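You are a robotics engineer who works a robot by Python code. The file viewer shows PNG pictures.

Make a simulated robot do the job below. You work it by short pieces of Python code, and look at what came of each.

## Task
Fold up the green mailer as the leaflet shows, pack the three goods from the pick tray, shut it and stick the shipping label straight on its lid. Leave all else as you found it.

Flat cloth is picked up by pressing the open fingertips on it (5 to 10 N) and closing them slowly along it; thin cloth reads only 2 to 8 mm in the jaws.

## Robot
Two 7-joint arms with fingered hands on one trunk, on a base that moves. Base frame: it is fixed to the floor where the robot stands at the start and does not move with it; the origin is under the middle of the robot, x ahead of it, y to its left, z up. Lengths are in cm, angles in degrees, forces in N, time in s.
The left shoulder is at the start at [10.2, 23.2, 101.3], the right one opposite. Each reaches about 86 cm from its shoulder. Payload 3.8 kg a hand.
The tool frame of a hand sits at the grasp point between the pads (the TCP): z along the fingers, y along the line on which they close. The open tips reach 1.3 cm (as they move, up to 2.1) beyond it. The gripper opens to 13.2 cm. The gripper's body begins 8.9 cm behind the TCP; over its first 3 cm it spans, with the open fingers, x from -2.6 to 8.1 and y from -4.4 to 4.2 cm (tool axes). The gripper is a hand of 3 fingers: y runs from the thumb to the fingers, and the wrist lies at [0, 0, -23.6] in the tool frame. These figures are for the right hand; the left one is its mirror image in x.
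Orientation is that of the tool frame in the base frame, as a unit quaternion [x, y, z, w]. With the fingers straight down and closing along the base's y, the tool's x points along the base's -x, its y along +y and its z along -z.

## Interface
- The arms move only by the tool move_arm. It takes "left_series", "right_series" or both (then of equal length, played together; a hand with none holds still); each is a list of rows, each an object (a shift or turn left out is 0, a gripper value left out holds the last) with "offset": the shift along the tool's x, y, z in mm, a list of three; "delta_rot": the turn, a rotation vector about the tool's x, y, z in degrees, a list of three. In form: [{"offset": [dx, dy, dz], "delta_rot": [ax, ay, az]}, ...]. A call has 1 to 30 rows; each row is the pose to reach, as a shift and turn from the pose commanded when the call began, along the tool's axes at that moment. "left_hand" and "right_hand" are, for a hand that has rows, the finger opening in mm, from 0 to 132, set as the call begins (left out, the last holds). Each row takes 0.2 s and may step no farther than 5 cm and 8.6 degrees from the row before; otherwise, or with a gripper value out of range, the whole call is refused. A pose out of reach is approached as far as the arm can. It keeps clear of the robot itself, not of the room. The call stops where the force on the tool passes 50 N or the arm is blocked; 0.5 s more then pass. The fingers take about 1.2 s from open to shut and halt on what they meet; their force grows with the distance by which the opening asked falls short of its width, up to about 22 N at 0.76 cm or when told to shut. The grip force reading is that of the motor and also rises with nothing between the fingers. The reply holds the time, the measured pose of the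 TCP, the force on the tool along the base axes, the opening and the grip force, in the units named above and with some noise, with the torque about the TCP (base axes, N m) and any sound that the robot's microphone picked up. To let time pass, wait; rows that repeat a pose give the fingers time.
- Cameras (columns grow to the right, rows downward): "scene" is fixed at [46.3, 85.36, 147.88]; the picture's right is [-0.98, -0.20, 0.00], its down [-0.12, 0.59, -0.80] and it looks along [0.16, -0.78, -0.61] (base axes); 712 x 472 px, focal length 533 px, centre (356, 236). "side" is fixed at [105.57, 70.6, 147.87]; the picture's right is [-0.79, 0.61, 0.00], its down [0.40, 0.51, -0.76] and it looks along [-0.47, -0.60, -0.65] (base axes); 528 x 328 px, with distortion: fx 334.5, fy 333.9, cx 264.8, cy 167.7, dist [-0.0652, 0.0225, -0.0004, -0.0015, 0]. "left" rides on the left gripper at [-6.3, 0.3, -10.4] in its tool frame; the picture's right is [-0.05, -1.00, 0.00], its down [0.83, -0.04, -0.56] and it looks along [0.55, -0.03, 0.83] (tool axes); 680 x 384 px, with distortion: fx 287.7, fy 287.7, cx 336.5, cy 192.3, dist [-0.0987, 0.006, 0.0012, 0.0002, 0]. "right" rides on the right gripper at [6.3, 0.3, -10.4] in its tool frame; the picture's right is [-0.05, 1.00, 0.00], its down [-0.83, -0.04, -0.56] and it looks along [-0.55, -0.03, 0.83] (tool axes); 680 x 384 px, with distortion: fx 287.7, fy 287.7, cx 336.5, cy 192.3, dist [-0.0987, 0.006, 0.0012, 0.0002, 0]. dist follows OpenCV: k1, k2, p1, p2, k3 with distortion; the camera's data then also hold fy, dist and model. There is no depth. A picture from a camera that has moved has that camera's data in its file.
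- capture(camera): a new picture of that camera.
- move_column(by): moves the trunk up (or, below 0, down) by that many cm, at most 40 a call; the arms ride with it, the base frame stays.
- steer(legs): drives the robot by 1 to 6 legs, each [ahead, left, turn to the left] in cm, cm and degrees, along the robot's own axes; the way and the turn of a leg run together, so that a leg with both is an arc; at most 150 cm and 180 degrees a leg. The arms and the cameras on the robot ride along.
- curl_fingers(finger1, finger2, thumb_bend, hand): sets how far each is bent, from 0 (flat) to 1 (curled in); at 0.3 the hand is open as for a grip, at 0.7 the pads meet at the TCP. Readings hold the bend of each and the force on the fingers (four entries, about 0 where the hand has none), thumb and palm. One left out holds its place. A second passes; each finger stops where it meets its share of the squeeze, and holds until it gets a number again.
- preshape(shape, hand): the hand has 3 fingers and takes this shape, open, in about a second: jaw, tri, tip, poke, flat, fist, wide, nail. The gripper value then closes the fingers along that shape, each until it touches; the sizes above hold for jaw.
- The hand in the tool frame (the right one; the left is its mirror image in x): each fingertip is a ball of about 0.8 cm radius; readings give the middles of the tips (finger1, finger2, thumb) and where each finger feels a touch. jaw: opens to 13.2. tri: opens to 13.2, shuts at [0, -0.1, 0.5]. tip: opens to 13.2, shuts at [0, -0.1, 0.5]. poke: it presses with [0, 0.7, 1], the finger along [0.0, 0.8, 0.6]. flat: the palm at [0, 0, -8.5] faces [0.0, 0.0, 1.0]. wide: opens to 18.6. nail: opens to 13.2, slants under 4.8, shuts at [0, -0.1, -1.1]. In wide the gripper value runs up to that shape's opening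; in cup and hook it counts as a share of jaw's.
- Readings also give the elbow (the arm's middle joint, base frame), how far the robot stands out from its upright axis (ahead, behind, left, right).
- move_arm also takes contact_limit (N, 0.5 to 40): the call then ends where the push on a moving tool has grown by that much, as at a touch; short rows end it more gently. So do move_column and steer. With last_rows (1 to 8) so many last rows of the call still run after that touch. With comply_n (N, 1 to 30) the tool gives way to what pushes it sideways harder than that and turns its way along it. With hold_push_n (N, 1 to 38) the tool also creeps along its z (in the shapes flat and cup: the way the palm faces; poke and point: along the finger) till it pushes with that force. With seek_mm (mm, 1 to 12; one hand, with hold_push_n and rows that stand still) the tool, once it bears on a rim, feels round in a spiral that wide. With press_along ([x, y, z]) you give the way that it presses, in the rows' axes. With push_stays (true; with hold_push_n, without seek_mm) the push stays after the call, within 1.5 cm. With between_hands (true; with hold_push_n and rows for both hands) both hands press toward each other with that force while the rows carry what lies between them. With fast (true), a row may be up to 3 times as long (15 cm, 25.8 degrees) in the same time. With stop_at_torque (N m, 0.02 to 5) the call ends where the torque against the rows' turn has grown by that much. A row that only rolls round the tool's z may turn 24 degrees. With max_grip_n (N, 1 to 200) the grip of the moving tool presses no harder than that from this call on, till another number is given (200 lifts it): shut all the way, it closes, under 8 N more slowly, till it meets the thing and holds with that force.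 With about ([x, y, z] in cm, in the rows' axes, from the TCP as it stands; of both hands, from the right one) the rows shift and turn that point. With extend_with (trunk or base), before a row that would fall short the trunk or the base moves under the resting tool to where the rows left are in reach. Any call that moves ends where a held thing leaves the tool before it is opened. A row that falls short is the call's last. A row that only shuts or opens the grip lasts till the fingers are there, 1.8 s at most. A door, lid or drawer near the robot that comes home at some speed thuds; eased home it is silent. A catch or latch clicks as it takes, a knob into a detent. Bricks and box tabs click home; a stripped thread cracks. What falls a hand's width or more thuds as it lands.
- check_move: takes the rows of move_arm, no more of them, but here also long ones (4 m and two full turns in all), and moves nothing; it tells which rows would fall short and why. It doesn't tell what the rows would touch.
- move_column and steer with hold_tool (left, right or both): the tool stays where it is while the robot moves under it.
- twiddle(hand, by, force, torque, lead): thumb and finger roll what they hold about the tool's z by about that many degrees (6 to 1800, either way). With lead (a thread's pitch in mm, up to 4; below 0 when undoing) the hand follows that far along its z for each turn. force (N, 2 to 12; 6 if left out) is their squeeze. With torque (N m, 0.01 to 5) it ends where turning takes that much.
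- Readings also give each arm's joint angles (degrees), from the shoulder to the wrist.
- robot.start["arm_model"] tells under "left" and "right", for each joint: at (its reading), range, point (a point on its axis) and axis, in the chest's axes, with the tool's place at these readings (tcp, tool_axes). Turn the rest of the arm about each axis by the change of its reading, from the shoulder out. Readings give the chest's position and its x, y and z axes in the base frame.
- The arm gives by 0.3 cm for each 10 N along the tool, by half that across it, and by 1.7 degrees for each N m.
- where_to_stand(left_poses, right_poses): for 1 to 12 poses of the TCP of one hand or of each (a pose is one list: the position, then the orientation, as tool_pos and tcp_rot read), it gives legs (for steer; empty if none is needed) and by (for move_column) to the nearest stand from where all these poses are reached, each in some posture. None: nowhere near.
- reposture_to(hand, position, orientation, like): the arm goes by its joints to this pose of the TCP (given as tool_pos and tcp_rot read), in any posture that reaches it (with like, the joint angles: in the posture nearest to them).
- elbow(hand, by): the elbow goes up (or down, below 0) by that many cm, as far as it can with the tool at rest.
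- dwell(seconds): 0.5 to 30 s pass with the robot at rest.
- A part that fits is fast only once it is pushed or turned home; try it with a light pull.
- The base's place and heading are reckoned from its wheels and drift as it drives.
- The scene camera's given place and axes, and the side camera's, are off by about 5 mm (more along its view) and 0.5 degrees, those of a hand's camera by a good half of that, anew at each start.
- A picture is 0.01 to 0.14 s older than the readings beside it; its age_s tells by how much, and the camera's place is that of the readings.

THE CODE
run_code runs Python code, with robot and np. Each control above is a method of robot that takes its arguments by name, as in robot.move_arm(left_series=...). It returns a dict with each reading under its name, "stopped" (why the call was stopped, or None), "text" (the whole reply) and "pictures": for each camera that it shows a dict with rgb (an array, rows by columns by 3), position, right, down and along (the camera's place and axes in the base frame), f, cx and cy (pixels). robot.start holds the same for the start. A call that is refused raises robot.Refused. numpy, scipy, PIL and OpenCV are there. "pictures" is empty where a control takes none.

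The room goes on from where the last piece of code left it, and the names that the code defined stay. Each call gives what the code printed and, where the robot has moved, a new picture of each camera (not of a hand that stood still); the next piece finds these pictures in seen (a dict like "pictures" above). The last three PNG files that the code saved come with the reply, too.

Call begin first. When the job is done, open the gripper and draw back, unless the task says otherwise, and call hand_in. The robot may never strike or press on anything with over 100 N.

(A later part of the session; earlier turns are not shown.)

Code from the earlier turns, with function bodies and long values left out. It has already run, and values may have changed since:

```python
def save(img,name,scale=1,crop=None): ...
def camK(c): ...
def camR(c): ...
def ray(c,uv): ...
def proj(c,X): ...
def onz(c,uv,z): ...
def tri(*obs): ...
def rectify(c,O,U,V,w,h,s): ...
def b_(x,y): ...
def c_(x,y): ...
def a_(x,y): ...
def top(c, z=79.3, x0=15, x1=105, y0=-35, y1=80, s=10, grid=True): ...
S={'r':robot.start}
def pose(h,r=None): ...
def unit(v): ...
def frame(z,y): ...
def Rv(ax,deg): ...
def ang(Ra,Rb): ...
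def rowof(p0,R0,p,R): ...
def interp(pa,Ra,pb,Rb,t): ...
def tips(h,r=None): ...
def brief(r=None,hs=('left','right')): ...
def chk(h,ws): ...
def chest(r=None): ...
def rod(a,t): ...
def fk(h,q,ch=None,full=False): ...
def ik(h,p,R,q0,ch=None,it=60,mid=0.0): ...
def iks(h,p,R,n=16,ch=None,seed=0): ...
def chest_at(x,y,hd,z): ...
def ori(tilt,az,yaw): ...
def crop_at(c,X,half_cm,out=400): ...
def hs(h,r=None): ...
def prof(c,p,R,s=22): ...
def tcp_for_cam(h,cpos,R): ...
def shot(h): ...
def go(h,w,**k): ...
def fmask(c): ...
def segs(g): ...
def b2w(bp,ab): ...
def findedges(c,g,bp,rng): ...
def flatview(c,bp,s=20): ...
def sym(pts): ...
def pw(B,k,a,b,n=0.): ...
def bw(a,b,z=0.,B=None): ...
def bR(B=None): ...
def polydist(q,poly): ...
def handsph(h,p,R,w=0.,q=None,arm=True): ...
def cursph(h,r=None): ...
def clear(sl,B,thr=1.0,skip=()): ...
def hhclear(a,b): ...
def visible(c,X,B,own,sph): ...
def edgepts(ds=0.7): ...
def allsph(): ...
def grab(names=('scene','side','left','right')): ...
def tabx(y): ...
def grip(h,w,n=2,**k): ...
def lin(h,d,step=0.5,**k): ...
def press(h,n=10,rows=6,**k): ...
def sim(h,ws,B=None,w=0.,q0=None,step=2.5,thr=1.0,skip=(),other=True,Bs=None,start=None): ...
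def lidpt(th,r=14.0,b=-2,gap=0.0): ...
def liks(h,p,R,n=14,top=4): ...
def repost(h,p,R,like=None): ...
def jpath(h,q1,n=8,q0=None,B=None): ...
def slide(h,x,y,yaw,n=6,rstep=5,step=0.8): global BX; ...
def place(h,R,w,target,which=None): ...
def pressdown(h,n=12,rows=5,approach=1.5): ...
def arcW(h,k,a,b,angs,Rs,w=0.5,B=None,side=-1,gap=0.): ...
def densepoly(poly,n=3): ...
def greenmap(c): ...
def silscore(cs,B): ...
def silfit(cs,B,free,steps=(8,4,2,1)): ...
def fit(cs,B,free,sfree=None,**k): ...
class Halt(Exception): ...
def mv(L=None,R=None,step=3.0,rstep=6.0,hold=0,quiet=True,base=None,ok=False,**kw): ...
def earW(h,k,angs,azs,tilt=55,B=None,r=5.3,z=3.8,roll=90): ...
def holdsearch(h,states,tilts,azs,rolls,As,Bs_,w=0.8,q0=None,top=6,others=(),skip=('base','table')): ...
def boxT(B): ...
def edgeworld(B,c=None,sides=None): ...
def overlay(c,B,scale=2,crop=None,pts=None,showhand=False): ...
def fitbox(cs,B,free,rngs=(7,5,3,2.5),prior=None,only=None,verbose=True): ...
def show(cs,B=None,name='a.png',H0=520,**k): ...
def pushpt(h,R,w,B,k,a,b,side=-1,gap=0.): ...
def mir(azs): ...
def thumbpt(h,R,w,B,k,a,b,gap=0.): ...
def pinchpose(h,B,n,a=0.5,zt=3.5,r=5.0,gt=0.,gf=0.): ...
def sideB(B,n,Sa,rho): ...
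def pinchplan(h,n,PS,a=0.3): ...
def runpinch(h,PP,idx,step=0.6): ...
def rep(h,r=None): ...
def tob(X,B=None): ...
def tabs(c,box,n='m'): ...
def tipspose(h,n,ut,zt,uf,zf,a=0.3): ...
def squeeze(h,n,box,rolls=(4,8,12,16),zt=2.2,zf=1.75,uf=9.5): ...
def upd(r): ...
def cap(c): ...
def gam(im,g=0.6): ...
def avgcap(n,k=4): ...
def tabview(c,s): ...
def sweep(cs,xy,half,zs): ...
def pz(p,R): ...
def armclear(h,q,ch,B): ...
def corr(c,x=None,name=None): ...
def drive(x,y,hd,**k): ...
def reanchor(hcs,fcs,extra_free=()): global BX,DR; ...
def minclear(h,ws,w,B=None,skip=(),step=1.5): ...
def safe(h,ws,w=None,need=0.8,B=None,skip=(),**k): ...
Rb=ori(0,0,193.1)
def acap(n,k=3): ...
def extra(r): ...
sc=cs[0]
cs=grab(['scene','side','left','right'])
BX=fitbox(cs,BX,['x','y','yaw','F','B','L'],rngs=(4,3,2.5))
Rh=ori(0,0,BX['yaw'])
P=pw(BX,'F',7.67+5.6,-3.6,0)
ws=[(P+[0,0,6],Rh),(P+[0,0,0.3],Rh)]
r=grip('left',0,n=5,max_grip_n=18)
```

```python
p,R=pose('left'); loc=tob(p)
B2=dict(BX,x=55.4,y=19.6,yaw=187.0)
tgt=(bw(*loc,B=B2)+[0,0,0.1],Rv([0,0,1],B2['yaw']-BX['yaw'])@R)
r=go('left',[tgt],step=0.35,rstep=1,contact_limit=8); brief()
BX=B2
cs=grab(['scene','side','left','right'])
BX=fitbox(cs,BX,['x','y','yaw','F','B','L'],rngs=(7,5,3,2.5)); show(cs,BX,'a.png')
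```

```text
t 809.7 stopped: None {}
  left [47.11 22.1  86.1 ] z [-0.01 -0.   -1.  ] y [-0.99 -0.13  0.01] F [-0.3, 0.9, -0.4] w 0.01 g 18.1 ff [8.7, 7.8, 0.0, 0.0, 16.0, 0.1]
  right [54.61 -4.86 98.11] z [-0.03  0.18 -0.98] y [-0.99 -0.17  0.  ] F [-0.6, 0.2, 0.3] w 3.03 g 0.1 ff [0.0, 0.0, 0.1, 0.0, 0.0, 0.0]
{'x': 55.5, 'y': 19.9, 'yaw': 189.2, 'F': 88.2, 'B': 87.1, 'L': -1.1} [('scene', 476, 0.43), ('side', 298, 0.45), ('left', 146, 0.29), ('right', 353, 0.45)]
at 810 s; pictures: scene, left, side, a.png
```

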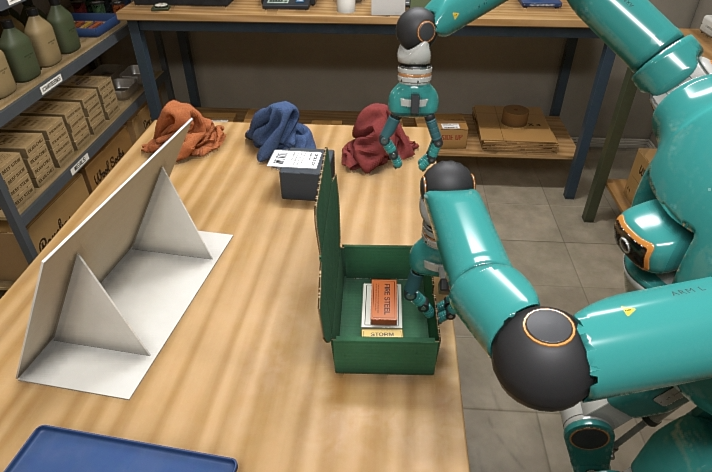

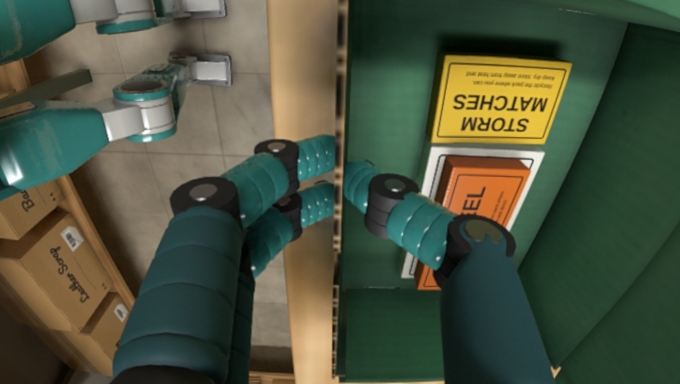

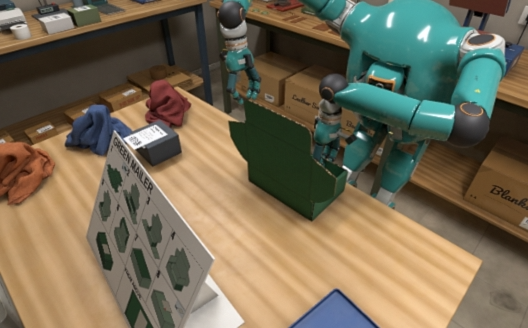

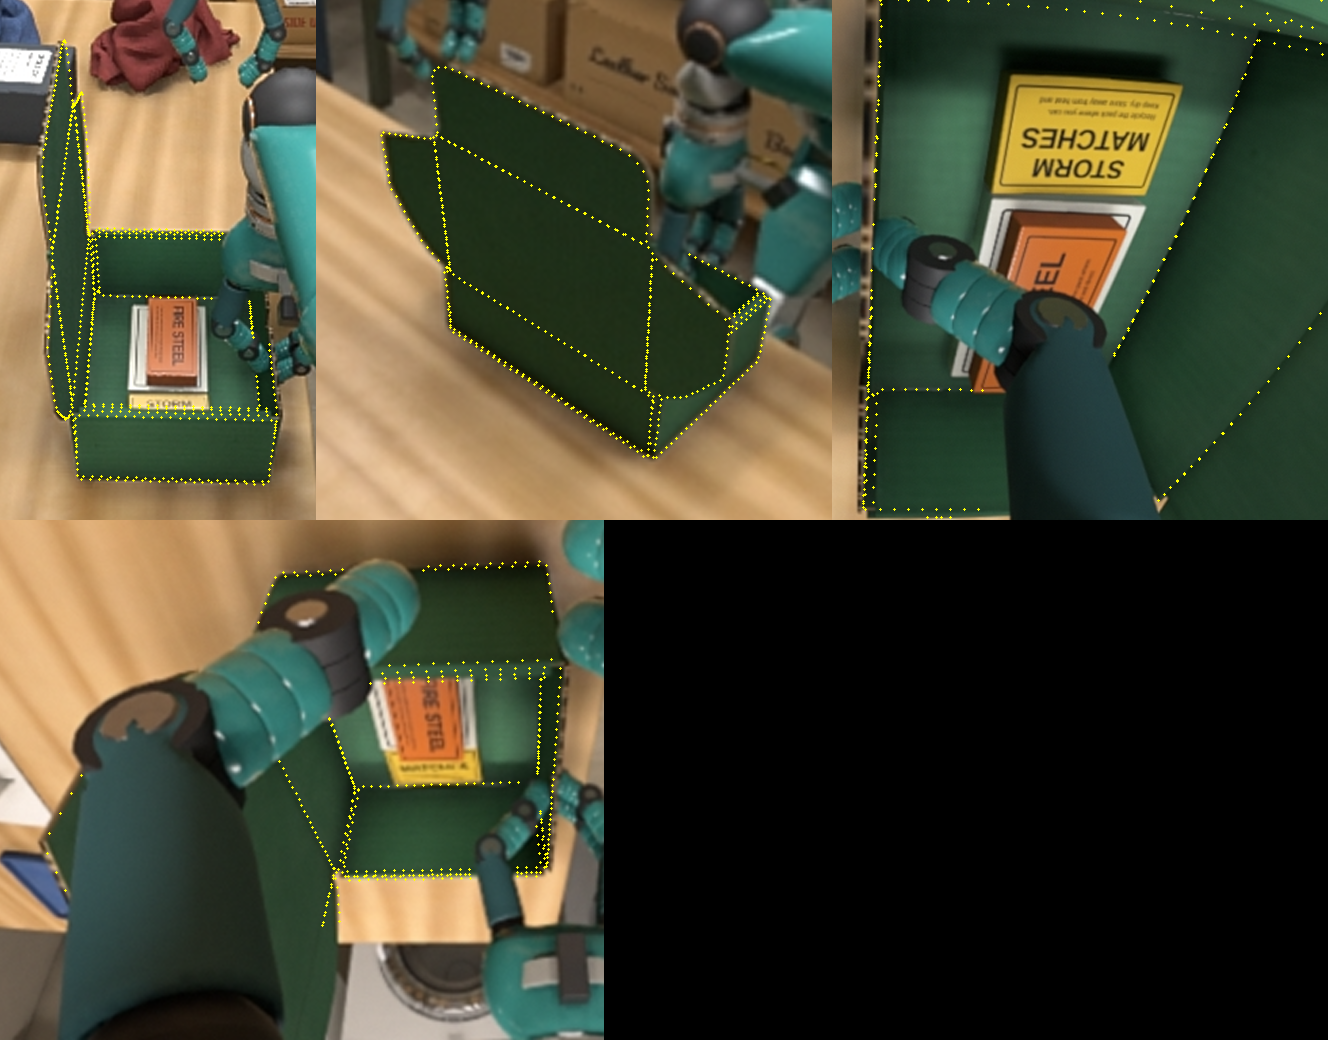

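```python
def held(B,k,a,b,Rl):
    Rk,t=boxT(B)[k]; return (pw(B,k,a,b,0),Rk@Rl)
Rk,t=boxT(BX)['T']; print(np.round(Rk,2))
def flapR(al):
    # tool axes in panel coordinates (a,b,n); z points to -b and toward the hinge (+a); y to the outside (-n)
    z=np.array([np.sin(np.radians(al)),-np.cos(np.radians(al)),0]); y=np.array([0,0,-1.]); return np.column_stack([np.cross(y,z),y,z])
for al in (15,30,45):
    print('al',al)
    Rl=flapR(al); ws=[];Bs=[]
    P0=held(BX,'T',-34.9,7.3,Rl); ws.append((P0[0]-P0[1][:,2]*6,P0[1])); Bs.append(BX)
    for tt in (0,25,50,75,100):
        Bt=dict(BX,T=tt); ws.append(held(Bt,'T',-34.9,7.3,Rl)); Bs.append(Bt)
    sim('right',ws,w=1.0,Bs=Bs,thr=2)
    print(chk('right',ws)[:200])
```

```text
[[-0.07  0.16 -0.98]
 [-0.01 -0.99 -0.16]
 [-1.    0.    0.07]]
al 15
0 [ 67.1   8.5 109. ] err 25.2 margin 0 [ -66  147   84   37    8   86 -172] {} 
1 [ 66.1  14.2 107.4] err 26.5 margin 0 [ -66  147   87   47    7   76 -172] {'T': ('thtip', 0.4)} 
2 [ 64.   13.9 107.2] err 24.7 margin 0 [ -66  147  107   68   -9   60 -172] {'T': ('thtip', 0.4)} 
3 [ 62.3  13.6 106.1] err 39.6 margin 0 [ -66  139  124  101  -18   42 -172] {'T': ('thtip', 0.4)} 
4 [ 61.2  13.4 104.3] err 58.2 margin 0 [ -66  126  129  123  -11   31 -172] {'T': ('f1tip', 0.4)} 
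5 [ 60.9  13.4 102.3] err 75.6 margin 0 [ -66  121  129  131   -3   27 -172] {'T': ('thtip', 0.4)} 
right hand would fall short: row 1, 2, 3, 4, 5, 6 (row 1: joint 1, 2 at its end (1 is at the shoulder); short by 3.5 cm and 28.0 degrees; another posture of the arm reaches the last pose; with extend_
al 30
0 [ 67.1   9.1 110.4] err 25.9 margin 0 [ -64  147   85   36  -10   87 -172] {} 
1 [ 66.1  14.2 107.4] err 27.0 margin 0 [ -65  147   85   45  -10   77 -171] {'T': ('thtip', 0.4)} 
2 [ 64.   13.9 107.2] err 23.1 margin 0 [ -66  147  101   69  -24   54 -172] {'T': ('thtip', 0.4)} 
3 [ 62.3  13.6 106.1] err 28.2 margin 0 [ -66  140  114   98  -34   32 -172] {'T': ('thtip', 0.4)} 
4 [ 61.2  13.4 104.3] err 62.2 margin 0 [ -66  126  137  130  -30   17 -172] {'T': ('f1tip', 0.4)} 
5 [ 60.9  13.4 102.3] err 68.5 margin 0 [ -66  147   60   95 -102  -46 -166] {'T': ('thtip', 0.4)} 
right hand would fall short: row 1, 2, 3, 4, 5, 6 (row 1: joint 1, 2 at its end (1 is at the shoulder); short by 4.6 cm and 36.0 degrees; another posture of the arm reaches the last pose; with extend_
al 45
0 [ 67.   10.1 111.6] err 29.0 margin 0 [ -58  147   86   37  -25   90 -164] {} 
1 [ 66.1  14.2 107.4] err 30.0 margin 0 [ -60  147   86   45  -25   80 -162] {'T': ('f2tip', 0.4)} 
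2 [ 64.   13.9 107.2] err 24.9 margin 0 [ -59  147   86   73  -34   51 -170] {'T': ('thtip', 0.4)} 
3 [ 62.3  13.6 106.1] err 5.2 margin 0 [ -62  143   85   98  -51   20 -172] {'T': ('f1tip', 0.4)} 
4 [ 61.2  13.4 104.3] err 1.1 margin 0 [ -41  147   45  111  -63  -26 -170] {'T': ('f1tip', 0.4)} 
5 [ 60.9  13.4 102.3] err 20.1 margin 0 [ -50  147   36  109  -65  -64 -172] {'T': ('f2tip', 0.4)} 
right hand would fall short: row 1, 2, 3, 4, 6 (row 1: joint 2 at its end (1 is at the shoulder); short by 7.6 cm and 57.0 degrees; another posture of the arm reaches the last pose; with extend_with t
at 810 s; pictures: scene, side
```

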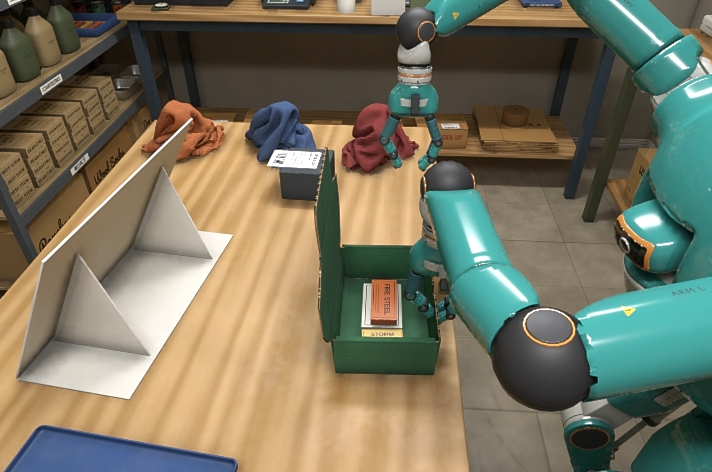

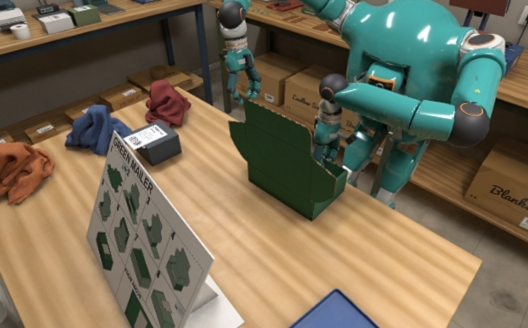

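```python
def flapR(al,sg=1):
    z=np.array([np.sin(np.radians(al)),-np.cos(np.radians(al)),0]); y=np.array([0,0,sg*1.]); return np.column_stack([np.cross(y,z),y,z])
print(S['r']['right_joint angles'])
for al in (20,35,50):
    print('al',al)
    Rl=flapR(al); ws=[];Bs=[]
    P0=held(BX,'T',-34.9,7.3,Rl); ws.append((P0[0]-P0[1][:,2]*6,P0[1])); Bs.append(BX)
    for tt in (0,25,50,75,100):
        Bt=dict(BX,T=tt); ws.append(held(Bt,'T',-34.9,7.3,Rl)); Bs.append(Bt)
    sim('right',ws,w=1.0,Bs=Bs,thr=2)
    print(chk('right',ws)[:200])
```

```text
[-33.6, 145.7, 47.7, 91.5, -43.8, 65.3, 24.2]
al 20
0 [ 67.1   8.7 109.5] err 25.0 margin 0 [-66 147  78  36   6  86   0] {} 
1 [ 66.1  14.2 107.4] err 26.2 margin 0 [-66 147  79  46   6  76   0] {'T': ('f1tip', 0.4)} 
2 [ 64.   13.9 107.2] err 22.9 margin 0 [-65 147  77  63   9  59 -26] {'T': ('f1tip', 0.4)} 
3 [ 62.3  13.6 106.1] err 10.6 margin 0 [-64 147  72  78  22  45 -63] {'T': ('f2tip', 0.4)} 
4 [ 61.2  13.4 104.3] err 3.0 margin 0 [ -65  147   66   86   44   43 -109] {'T': ('thtip', 0.4)} 
5 [ 60.9  13.4 102.3] err 7.6 margin 0 [ -66  147   60   85   61   53 -149] {'T': ('thtip', 0.4)} 
right hand would fall short: row 1, 2, 3, 4, 5, 6 (row 1: joint 2 at its end (1 is at the shoulder); short by 13.1 cm and 36.0 degrees; another posture of the arm reaches the last pose; with extend_wi
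al 35
0 [ 67.1   9.4 110.8] err 27.0 margin 0 [-61 147  82  36 -12  88  10] {} 
1 [ 66.1  14.2 107.4] err 27.9 margin 0 [-62 147  82  45 -12  77  11] {'T': ('f2tip', 0.4)} 
2 [ 64.   13.9 107.2] err 23.3 margin 0 [-59 147  78  70 -12  51  -8] {'T': ('f1tip', 0.4)} 
3 [ 62.3  13.6 106.1] err 6.2 margin 0 [-59 145  74  91   0  25 -41] {'T': ('thtip', 0.4)} 
4 [ 61.2  13.4 104.3] err 4.3 margin 0 [ -66  141   75  102   61   17 -128] {'T': ('thtip', 0.4)} 
5 [ 60.9  13.4 102.3] err 4.0 margin 0 [ -65  147   58  100   90   45 -172] {'T': ('f2tip', 0.4)} 
right hand would fall short: row 1, 2, 3, 4, 6 (row 1: joint 2 at its end (1 is at the shoulder); short by 15.2 cm and 29.0 degrees; another posture of the arm reaches the last pose; with extend_with 
al 50
0 [ 67.   10.5 112. ] err 31.1 margin 0 [-55 147  84  36 -28  91  18] {} 
1 [ 66.1  14.2 107.4] err 31.3 margin 0 [-58 147  84  46 -28  81  20] {'T': ('f1tip', 0.4)} 
2 [ 64.   13.9 107.2] err 26.0 margin 0 [-53 147  80  75 -36  50  15] {'T': ('f1tip', 0.4)} 
3 [ 62.3  13.6 106.1] err 6.4 margin 0 [-45 145  64 100 -48  13  13] {'T': ('f2tip', 0.4)} 
4 [ 61.2  13.4 104.3] err 1.8 margin 0 [-41 147  47 114 -43 -26  -8] {'T': ('thtip', 0.4)} 
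5 [ 60.9  13.4 102.3] err 4.2 margin 0 [-64 147  58 111 -59 -51 -26] {'T': ('f1tip', 0.4)} 
right hand would fall short: row 1, 2, 3, 4, 6 (row 1: joint 2 at its end (1 is at the shoulder); short by 17.7 cm and 22.0 degrees; another posture of the arm reaches the last pose; with extend_with
at 810 s; pictures: scene, side
```

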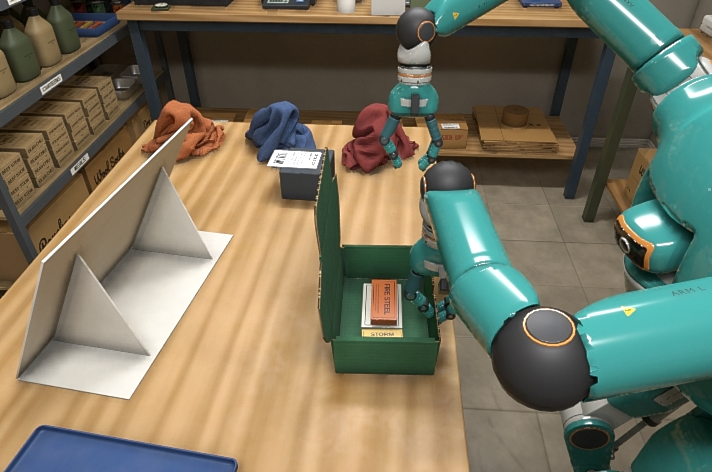

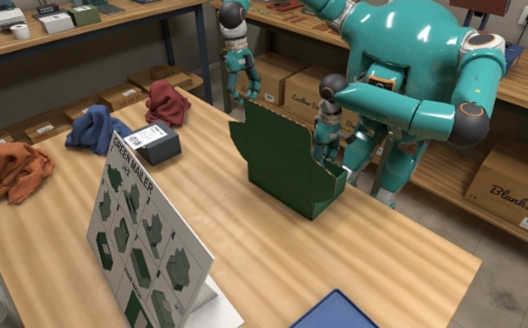

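```python
p,R=pose('right'); print(S['r']['right_elbow'],S['r']['left_elbow'],S['r']['left_joint angles'])
for q0 in ([100,70,-90,90,-80,80,20],[60,110,-45,90,-60,70,20],[10,140,0,90,-50,65,20]):
    q,e,m=ik('right',p,R,np.array(q0,float),mid=0.0); print(np.round(q),round(e,2),round(m), np.round(fk('right',q,None,True)[2][3],1))
print([ (j['range']) for j in robot.start['arm_model']['right']['joints']] if 'joints' in robot.start['arm_model']['right'] else robot.start['arm_model']['right'].keys())
```

```text
[31.38, -24.69, 130.2] [36.5, 50.29, 109.57] [96.0, 39.8, -69.7, 101.6, -96.4, 91.1, 82.3]
[110.  81. -81. 101. -68.  81.  41.] 0.0 34 [ 34.5 -30.4 121.7]
[ 82.  71. -40. 100. -82. 101.  46.] 0.0 14 [ 36.2 -30.1 112.3]
[-31. 147.  44.  92. -41.  64.  23.] 0.13 0 [ 31.2 -24.1 130.7]
dict_keys(['at', 'range', 'point', 'axis', 'slides', 'tcp', 'tool_axes'])
at 810 s; pictures: none, as the robot has not moved
```

```python
pt=np.array([46.,-10.,102.]); Rt=ori(20,90,190)
q,e,m=ik('right',pt,Rt,np.array([110,81,-81,101,-68,81,41.]),mid=0.3); print(np.round(q),e,m)
_=jpath('right',q,8)
r=upd(robot.elbow(hand='right',by=-6)); print(r['stopped'],r['right_joint angles'],r['right_elbow'],extra(r))
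```

```text
[104. 104. -73. 119. -57.  76.  34.] 2.790648889332778e-14 25.294283261483514
0.12 [ 54.77 -11.74 102.73] z [ 0.08  0.11 -0.99] elbow [ 27. -27. 133.] [] 28.8
0.25 [ 53.55 -17.23 105.79] z [ 0.15  0.09 -0.99] elbow [ 23. -30. 133.] [] 33.6
0.38 [ 51.74 -20.82 106.82] z [ 0.18  0.12 -0.98] elbow [ 19. -33. 132.] [] 36.4
0.5 [ 50.1  -22.08 106.18] z [ 0.19  0.19 -0.96] elbow [ 17. -35. 130.] [] 36.2
0.62 [ 48.95 -20.99 104.69] z [ 0.17  0.27 -0.95] elbow [ 17. -37. 127.] [] 36.1
0.75 [ 48.13 -18.01 103.22] z [ 0.12  0.33 -0.94] elbow [ 18. -38. 125.] [] 34.4
0.88 [ 47.24 -14.   102.28] z [ 0.06  0.36 -0.93] elbow [ 20. -38. 123.] [] 30.7
1.0 [ 46. -10. 102.] z [-0.    0.34 -0.94] elbow [ 23. -37. 123.] [] 27.1
None [-55.5, 139.7, 79.8, 91.0, -60.7, 76.6, 33.3] [32.6, -28.12, 124.19] {'left_touch': [[-1.23, 0.13, 0.36], [1.09, 0.21, 0.51], [0.04, -0.11, 0.42]]}
at 811 s; pictures: scene, side
```

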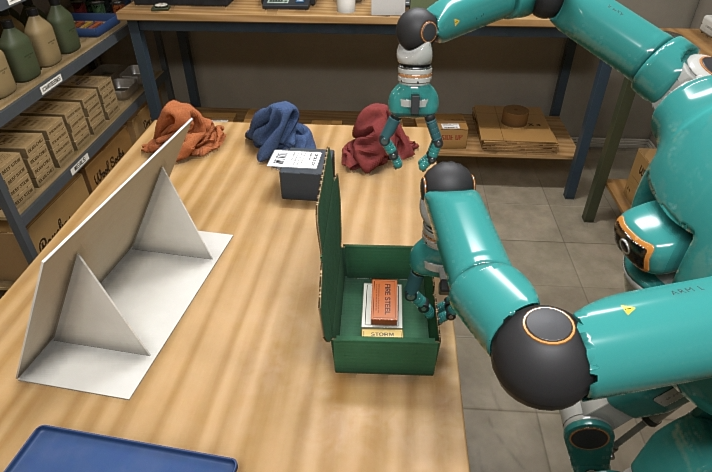

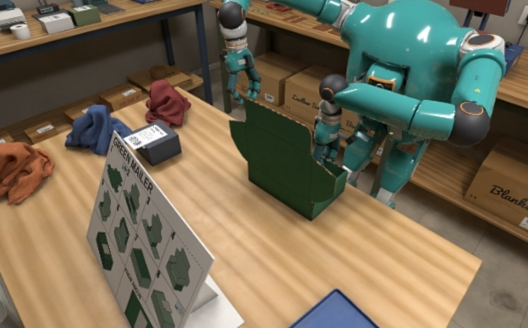

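```python
pt=np.array([48.,-10.,104.]); Rt=ori(20,90,190)
q,e,m=ik('right',pt,Rt,np.array([110,81,-81,101,-68,81,41.]),mid=0.3); print(np.round(q),e,m)
o=jpath('right',q,8)
if min(x[1][2] for x in o)>97:
    r=grip('left',22,n=3)
    r=repost('right',pt,Rt,like=q); brief()
```

```text
[107. 102. -73. 113. -57.  80.  34.] 2.457240023060683e-14 30.556179527178486
0.12 [ 55.12 -10.93 102.62] z [ 0.07  0.07 -0.99] elbow [ 29. -30. 128.] [] 27.7
0.25 [ 54.34 -16.48 106.07] z [ 0.14  0.03 -0.99] elbow [ 25. -32. 130.] [] 32.7
0.38 [ 52.85 -20.6  107.67] z [ 0.18  0.04 -0.98] elbow [ 21. -34. 130.] [] 36.4
0.5 [ 51.39 -22.46 107.43] z [ 0.2   0.11 -0.97] elbow [ 19. -36. 128.] [] 36.3
0.62 [ 50.45 -21.72 106.11] z [ 0.18  0.21 -0.96] elbow [ 19. -38. 126.] [] 36.2
0.75 [ 49.88 -18.69 104.72] z [ 0.13  0.29 -0.95] elbow [ 20. -38. 123.] [] 35.1
0.88 [ 49.2  -14.36 103.97] z [ 0.07  0.35 -0.94] elbow [ 22. -38. 122.] [] 31.0
1.0 [ 48. -10. 104.] z [-0.    0.34 -0.94] elbow [ 25. -37. 123.] [] 27.0
t 818.8 stopped: None {}
  right [ 48.01 -10.09 103.9 ] z [ 0.    0.34 -0.94] y [-0.98 -0.16 -0.06] F [-0.2, 0.1, -0.1] w 3.03 g 0.1 ff [0.0, 0.0, 0.1, 0.0, 0.0, 0.0]
   q [99.2, 100.8, -65.2, 113.1, -57.6, 80.8, 33.9] [25.06, -36.8, 122.57]
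t 818.8 stopped: None {}
  left [46.95 21.98 86.15] z [-0.01 -0.   -1.  ] y [-0.99 -0.13  0.01] F [-1.1, -0.9, 0.3] w 2.27 g 0.0 ff [0.1, 0.0, 0.1, 0.0, 0.0, 0.1]
  right [ 48.01 -10.09 103.9 ] z [ 0.    0.34 -0.94] y [-0.98 -0.16 -0.06] F [-0.2, 0.1, -0.1] w 3.03 g 0.1 ff [0.0, 0.0, 0.1, 0.0, 0.0, 0.0]
at 819 s; pictures: scene, right, left, side
```

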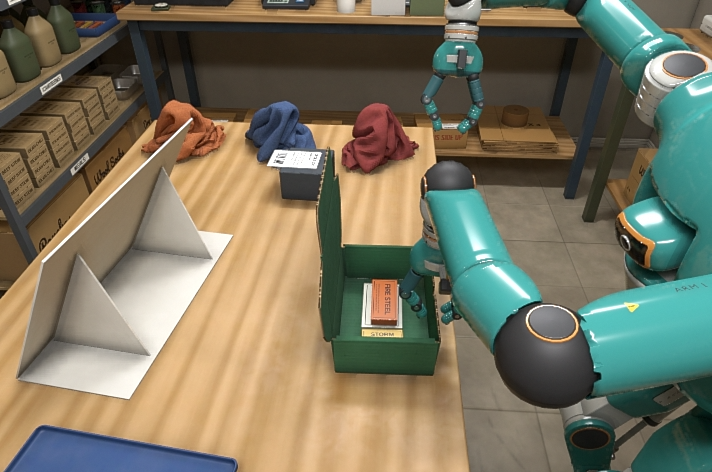

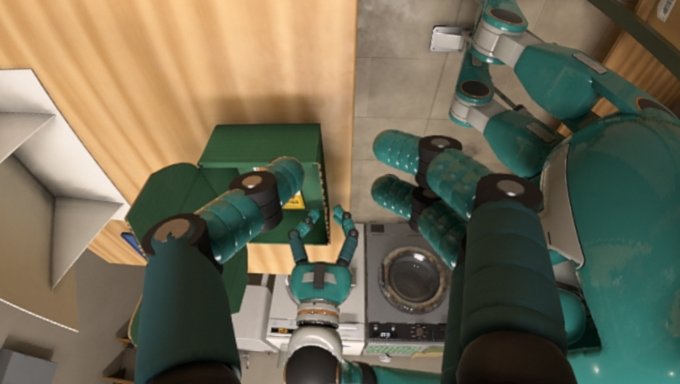

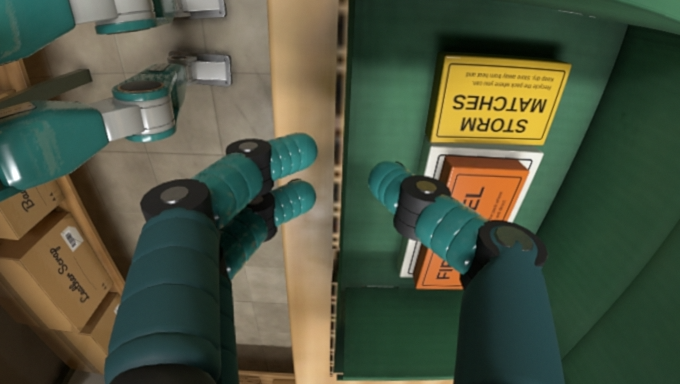

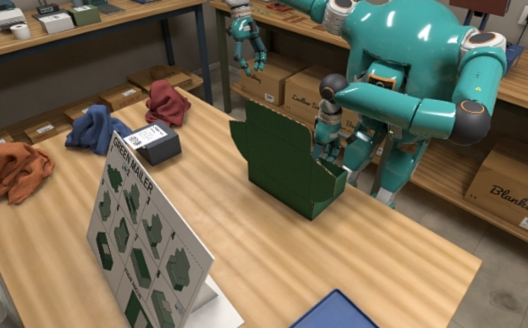

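```python
cs=grab(['scene','side','left','right'])
BX=fitbox(cs,BX,['x','y','yaw','F','B','L','T'],rngs=(4,3,2.5))
for al in (20,35,50):
    print('al',al)
    Rl=flapR(al); ws=[];Bs=[]
    P0=held(BX,'T',-34.9,7.3,Rl); ws.append((P0[0]-P0[1][:,2]*6,P0[1])); Bs.append(BX)
    for tt in (0,25,50,75,100):
        Bt=dict(BX,T=tt); ws.append(held(Bt,'T',-34.9,7.3,Rl)); Bs.append(Bt)
    sim('right',ws,w=1.0,Bs=Bs,thr=2)
    print(chk('right',ws)[:200])
```

```text
{'x': 55.4, 'y': 19.9, 'yaw': 188.7, 'F': 87.7, 'B': 87.9, 'L': -2.0, 'T': 1.3} [('scene', 507, 0.43), ('side', 299, 0.44), ('left', 152, 0.3), ('right', 348, 0.96)]
al 20
0 [ 66.7   8.6 109.5] err 0.0 margin 33 [ 97  56 -61  49 -26  82  13] {} 
1 [ 65.9  14.1 107.4] err 0.0 margin 35 [ 97  53 -63  54 -27  74  15] {'T': ('thtip', 0.4)} 
2 [ 63.9  13.8 107.2] err 0.0 margin 45 [ 88  62 -57  76 -32  56  -2] {'T': ('f2tip', 0.4)} 
3 [ 62.1  13.6 106.1] err 0.0 margin 53 [ 77  66 -48  90 -36  43 -23] {'T': ('f1tip', 0.4)} 
4 [ 61.   13.4 104.4] err 0.0 margin 47 [ 64  63 -37  96 -39  35 -49] {'T': ('thtip', 0.4)} 
5 [ 60.8  13.3 102.3] err 0.0 margin 47 [ 53  52 -25  95 -43  38 -79] {'T': ('thtip', 0.4)} 
every row is in reach
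right fingertips at the last pose, as now bent (base frame): [[62.2, 13.7, 100.3], [59.9, 14.2, 100.1], [60.6, 13.8, 104.9]]
al 35
0 [ 66.7   9.3 110.9] err 0.0 margin 28 [107  54 -66  47 -38  86  20] {} 
1 [ 65.9  14.1 107.4] err 0.0 margin 31 [105  51 -68  52 -38  79  23] {'T': ('thtip', 0.4)} 
2 [ 63.9  13.8 107.2] err 0.0 margin 43 [ 98  65 -64  83 -46  53  15] {'T': ('f1tip', 0.4)} 
3 [ 62.1  13.6 106.1] err 0.0 margin 41 [ 88  73 -60 102 -57  30   4] {'T': ('f1tip', 0.4)} 
4 [ 61.   13.4 104.4] err 0.0 margin 32 [ 73  74 -55 111 -66  10 -15] {'T': ('thtip', 0.4)} 
5 [ 60.8  13.3 102.3] err 0.0 margin 32 [ 46  53 -25 109 -67  16 -56] {'T': ('thtip', 0.4)} 
every row is in reach
right fingertips at the last pose, as now bent (base frame): [[62.2, 13.4, 100.3], [60.1, 14.5, 100.1], [60.7, 13.7, 104.9]]
al 50
0 [ 66.6  10.3 112. ] err 0.0 margin 22 [116  49 -71  43 -48  92  25] {} 
1 [ 65.9  14.1 107.4] err 0.0 margin 25 [113  47 -73  48 -47  85  27] {'T': ('thtip', 0.4)} 
2 [ 63.9  13.8 107.2] err 0.0 margin 38 [108  65 -72  87 -60  55  31] {'T': ('f1tip', 0.4)} 
3 [ 62.1  13.6 106.1] err 0.0 margin 33 [103  76 -75 111 -91  30  45] {'T': ('f1tip', 0.4)} 
4 [ 61.   13.4 104.4] err 0.0 margin 15 [  73   73  -52  122 -148   27   68] {'T': ('thtip', 0.4)} 
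5 [ 60.8  13.3 102.3] err 0.0 margin 5 [  41   46  -24  119 -155   18   24] {'T': ('thtip', 0.4)} 
every row is in reach
right fingertips at the last pose, as now bent (base frame): [[62.2, 13.1, 100.3], [60.4, 14.6, 100.1], [60.8, 13.7, 104.9]]
at 819 s; pictures: scene, side
```

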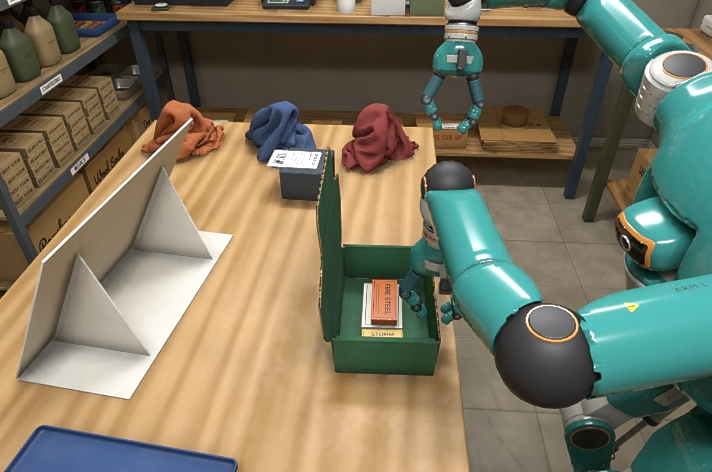

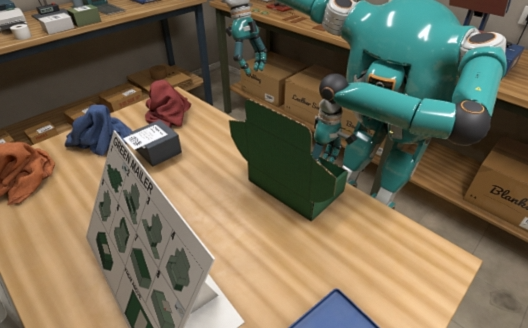

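```python
r=grip('left',0,n=5,max_grip_n=18)
r=pressdown('left',5,rows=4,approach=0)
Rl=flapR(20); P0=held(BX,'T',-34.9,7.3,Rl)
r=safe('right',[(P0[0]-P0[1][:,2]*12,P0[1]),(P0[0]-P0[1][:,2]*5.5,P0[1])],w=3.0,need=1.0,hold=2,step=2)
cs=grab(['scene','side','left','right'])
BX=fitbox(cs,BX,['x','y','yaw','F','B','L','T'],rngs=(4,3,2.5)); show(cs,BX,'a.png')
```

```text
left pressing: tips z [85.56 85.45 85.69] F [-0.63, 0.67, 3.51] ff [9.3, 8.7, 0.1, 0.0, 17.7, 0.0] None
{'x': 55.8, 'y': 19.9, 'yaw': 188.3, 'F': 86.6, 'B': 87.7, 'L': 0.2, 'T': -5.0} [('scene', 464, 0.45), ('side', 302, 0.46), ('left', 144, 0.44)]
at 826 s; pictures: scene, right, left, side, a.png
```

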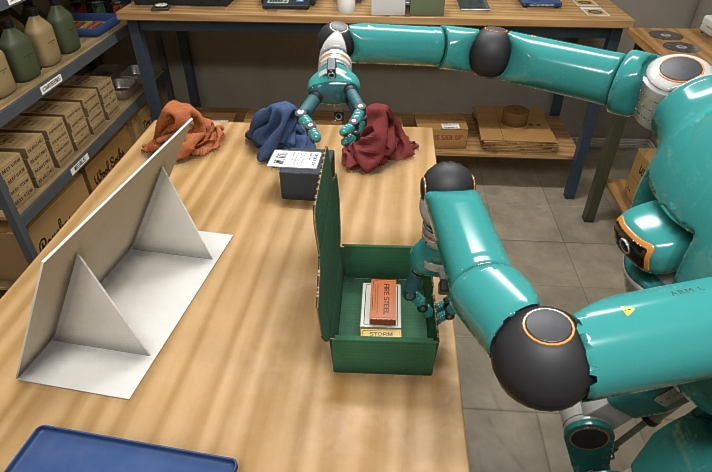

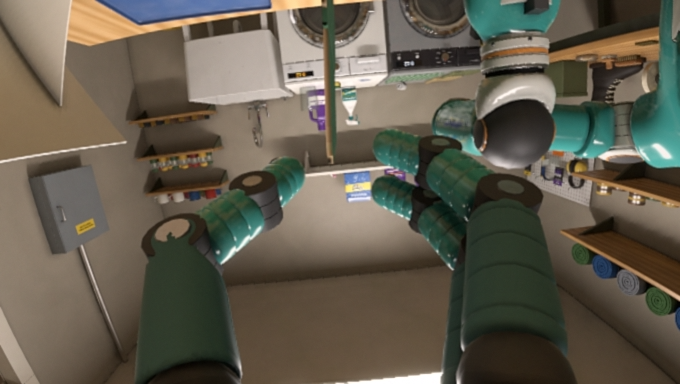

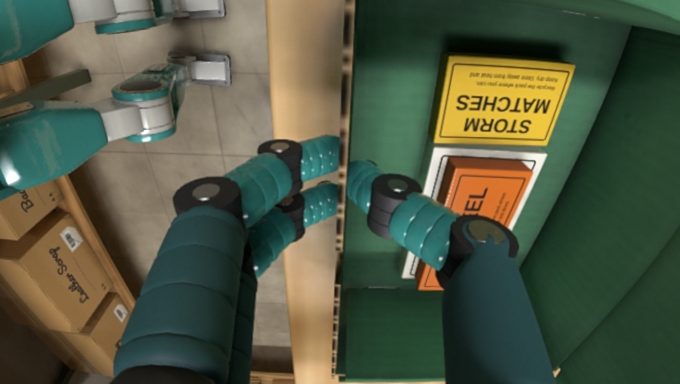

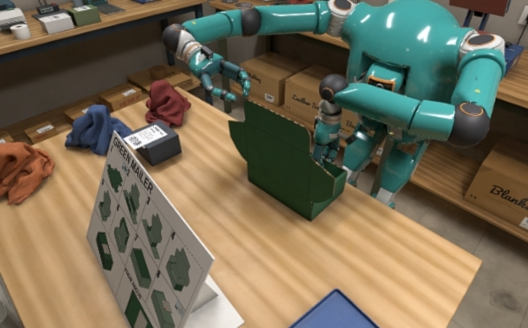

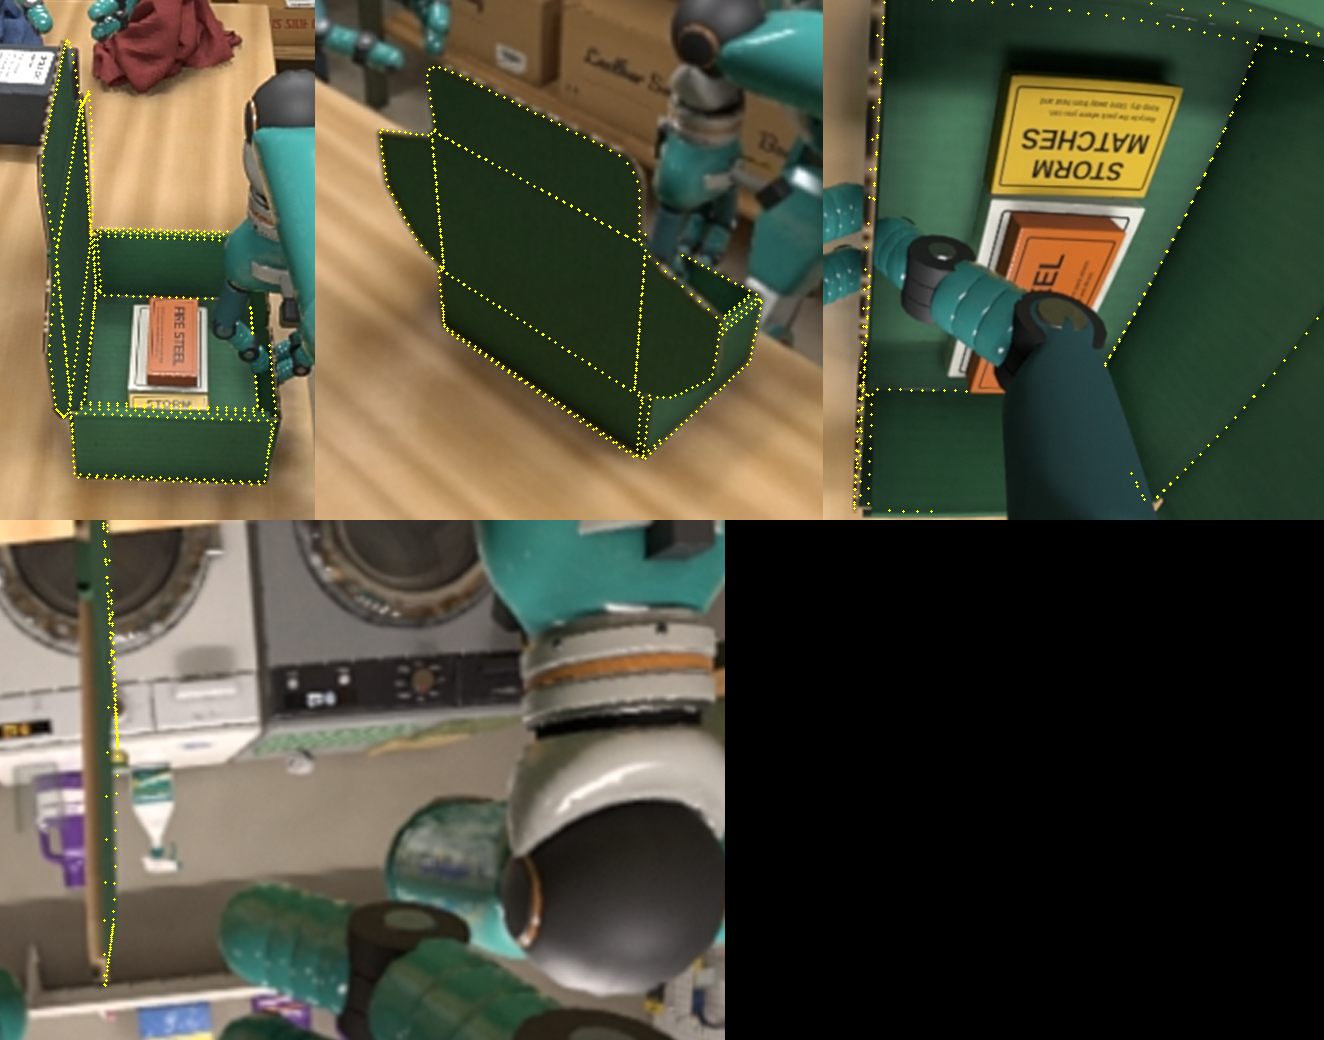

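```python
BX.update(L=-1.8,T=0,F=87.8)
P0=held(BX,'T',-34.9,7.3,Rl)
r=go('right',[P0],step=0.6,contact_limit=2.5)
r=grip('right',0,n=5,max_grip_n=200); brief(); print(np.round([tob(t) for t in tips('right')],2))
ws=[held(dict(BX,T=tt),'T',-34.9,7.3,Rl) for tt in np.arange(5,46,5)]
r=go('right',ws,ok=True); brief(); print(S['r']['right_ft_torque'])
cs=grab(['scene','side'])
B2=fitbox(cs,dict(BX,T=45),['L','T'],rngs=(9,6,4,2.5)); show(cs,B2,'a.png')
```

```text
t 830.7 stopped: None {}
  left [47.08 22.   85.95] z [-0. -0. -1.] y [-0.99 -0.12  0.  ] F [-0.2, 1.3, 4.8] w 0.04 g 17.9 ff [9.4, 9.0, 0.0, 0.0, 18.8, 0.1]
  right [ 66.35  13.93 107.34] z [-0.16  0.93 -0.34] y [-0.99 -0.14  0.07] F [0.7, 1.1, 0.0] w 0.0 g 22.3 ff [9.6, 10.4, 0.1, 0.0, 20.0, 0.0]
[[ -8.86   7.29  25.95]
 [ -9.04   6.54  28.23]
 [-10.48   6.96  26.99]]
t 832.9 stopped: None {}
  left [47.08 22.   85.95] z [-0. -0. -1.] y [-0.99 -0.13  0.  ] F [1.5, -0.1, 4.8] w 0.04 g 17.8 ff [8.8, 8.7, 0.1, 0.0, 19.2, 0.0]
  right [ 62.7   13.4  106.91] z [ 0.09  0.96 -0.26] y [-0.75 -0.11 -0.65] F [-2.0, -0.2, 6.5] w 0.0 g 21.7 ff [15.7, 7.3, 0.0, 0.0, 24.5, 0.0]
[-0.02, 0.2, -0.02]
{'L': 2.4, 'T': 25.1} [('scene', 460, 0.47), ('side', 344, 0.38)]
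at 833 s; pictures: scene, right, side, a.png
```

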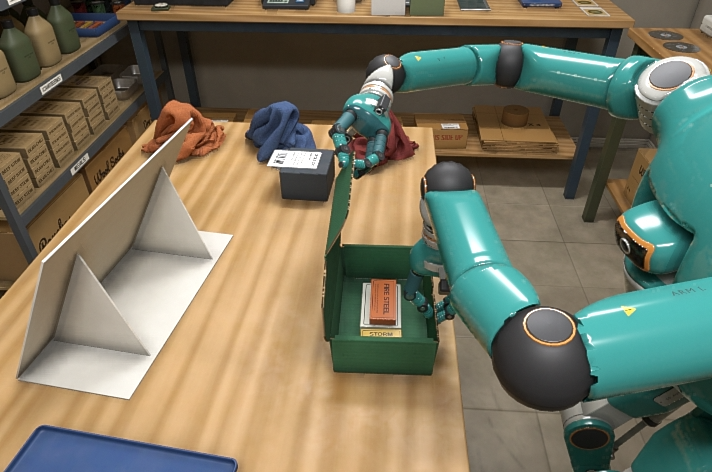

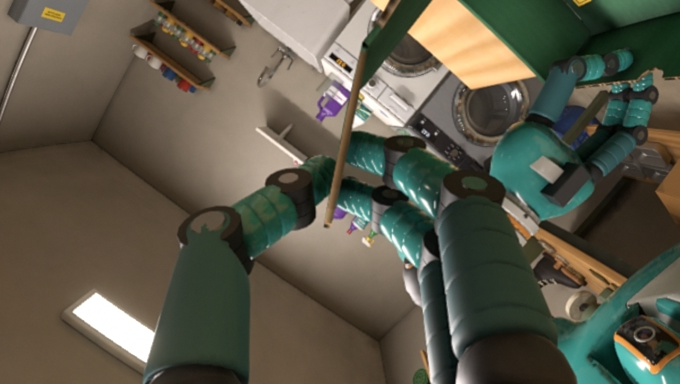

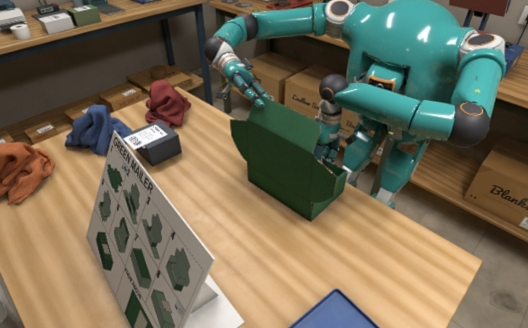

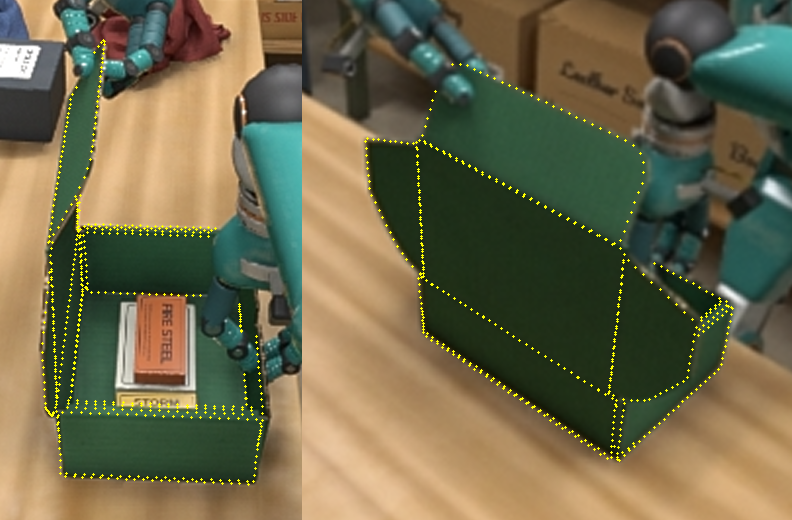

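```python
ws=[held(dict(BX,T=tt),'T',-34.9,7.3,Rl) for tt in np.arange(50,86,5)]
r=go('right',ws,ok=True); brief(); print(S['r']['right_ft_torque'])
cs=grab(['scene','side'])
B2=fitbox(cs,dict(BX,T=70,L=0),['L','T'],rngs=(12,9,6,4,2.5)); show(cs,B2,'a.png')
```

```text
t 835.0 stopped: None {}
  left [47.08 22.   85.94] z [-0. -0. -1.] y [-0.99 -0.13  0.  ] F [0.5, 0.9, 6.4] w 0.04 g 18.3 ff [9.0, 9.1, 0.1, 0.0, 18.9, 0.0]
  right [ 61.12  13.04 103.34] z [ 0.19  0.98 -0.05] y [-0.15 -0.02 -0.99] F [-1.9, -0.2, 4.3] w 0.0 g 21.9 ff [9.1, 9.5, 0.0, 0.1, 23.2, 0.0]
[0.06, -0.01, 0.04]
{'L': -1.9, 'T': 83.0} [('scene', 441, 0.47), ('side', 356, 0.47)]
at 835 s; pictures: scene, right, side, a.png
```

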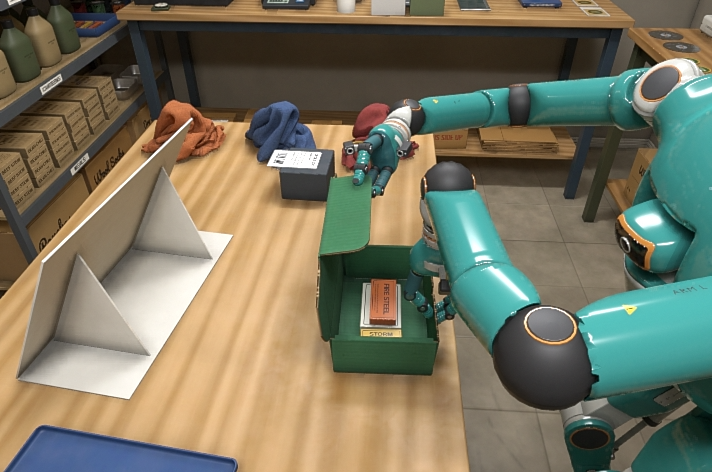

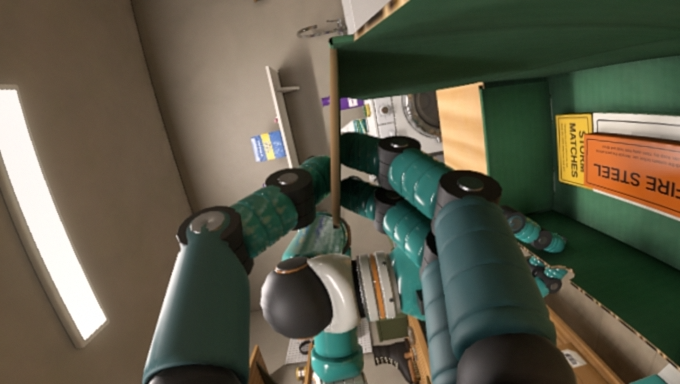

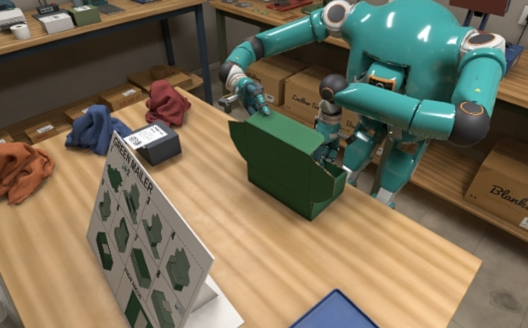

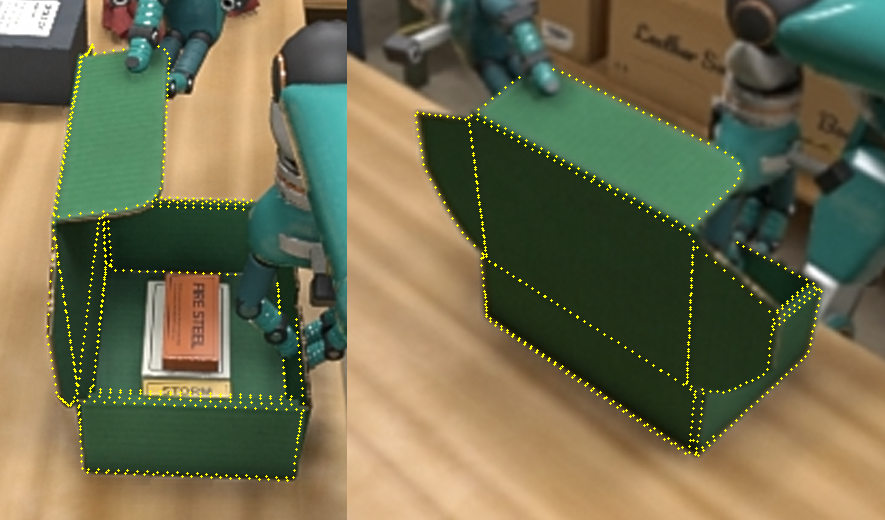

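```python
ws=[held(dict(BX,T=tt),'T',-34.9,7.3,Rl) for tt in [90,95,99,102,97,92,87,82,77,72,68]]
r=go('right',ws,ok=True); brief()
r=grip('right',24,n=3)
p,R=pose('right'); r=go('right',[(p-R[:,2]*7,R)],step=1.0,contact_limit=4)
cs=grab(['scene','side','right'])
BX=fitbox(cs,dict(BX,T=62),['x','y','yaw','L','T'],rngs=(12,9,6,4,2.5)); show(cs,BX,'a.png')
```

```text
t 837.6 stopped: None {}
  left [47.16 22.03 86.07] z [-0. -0. -1.] y [-0.99 -0.13  0.  ] F [1.4, 2.1, 5.0] w 0.04 g 17.7 ff [9.1, 8.2, 0.0, 0.0, 19.7, 0.1]
  right [ 61.73  13.45 104.7 ] z [ 0.17  0.97 -0.16] y [-0.44 -0.07 -0.9 ] F [-0.2, -1.4, 2.5] w 0.0 g 21.8 ff [9.1, 10.6, 0.0, 0.0, 21.5, 0.0]
{'x': 55.5, 'y': 20.0, 'yaw': 189.4, 'L': -2.8, 'T': 61.2} [('scene', 481, 0.48), ('side', 349, 0.44), ('right', 355, 0.69)]
at 843 s; pictures: scene, right, side, a.png
```

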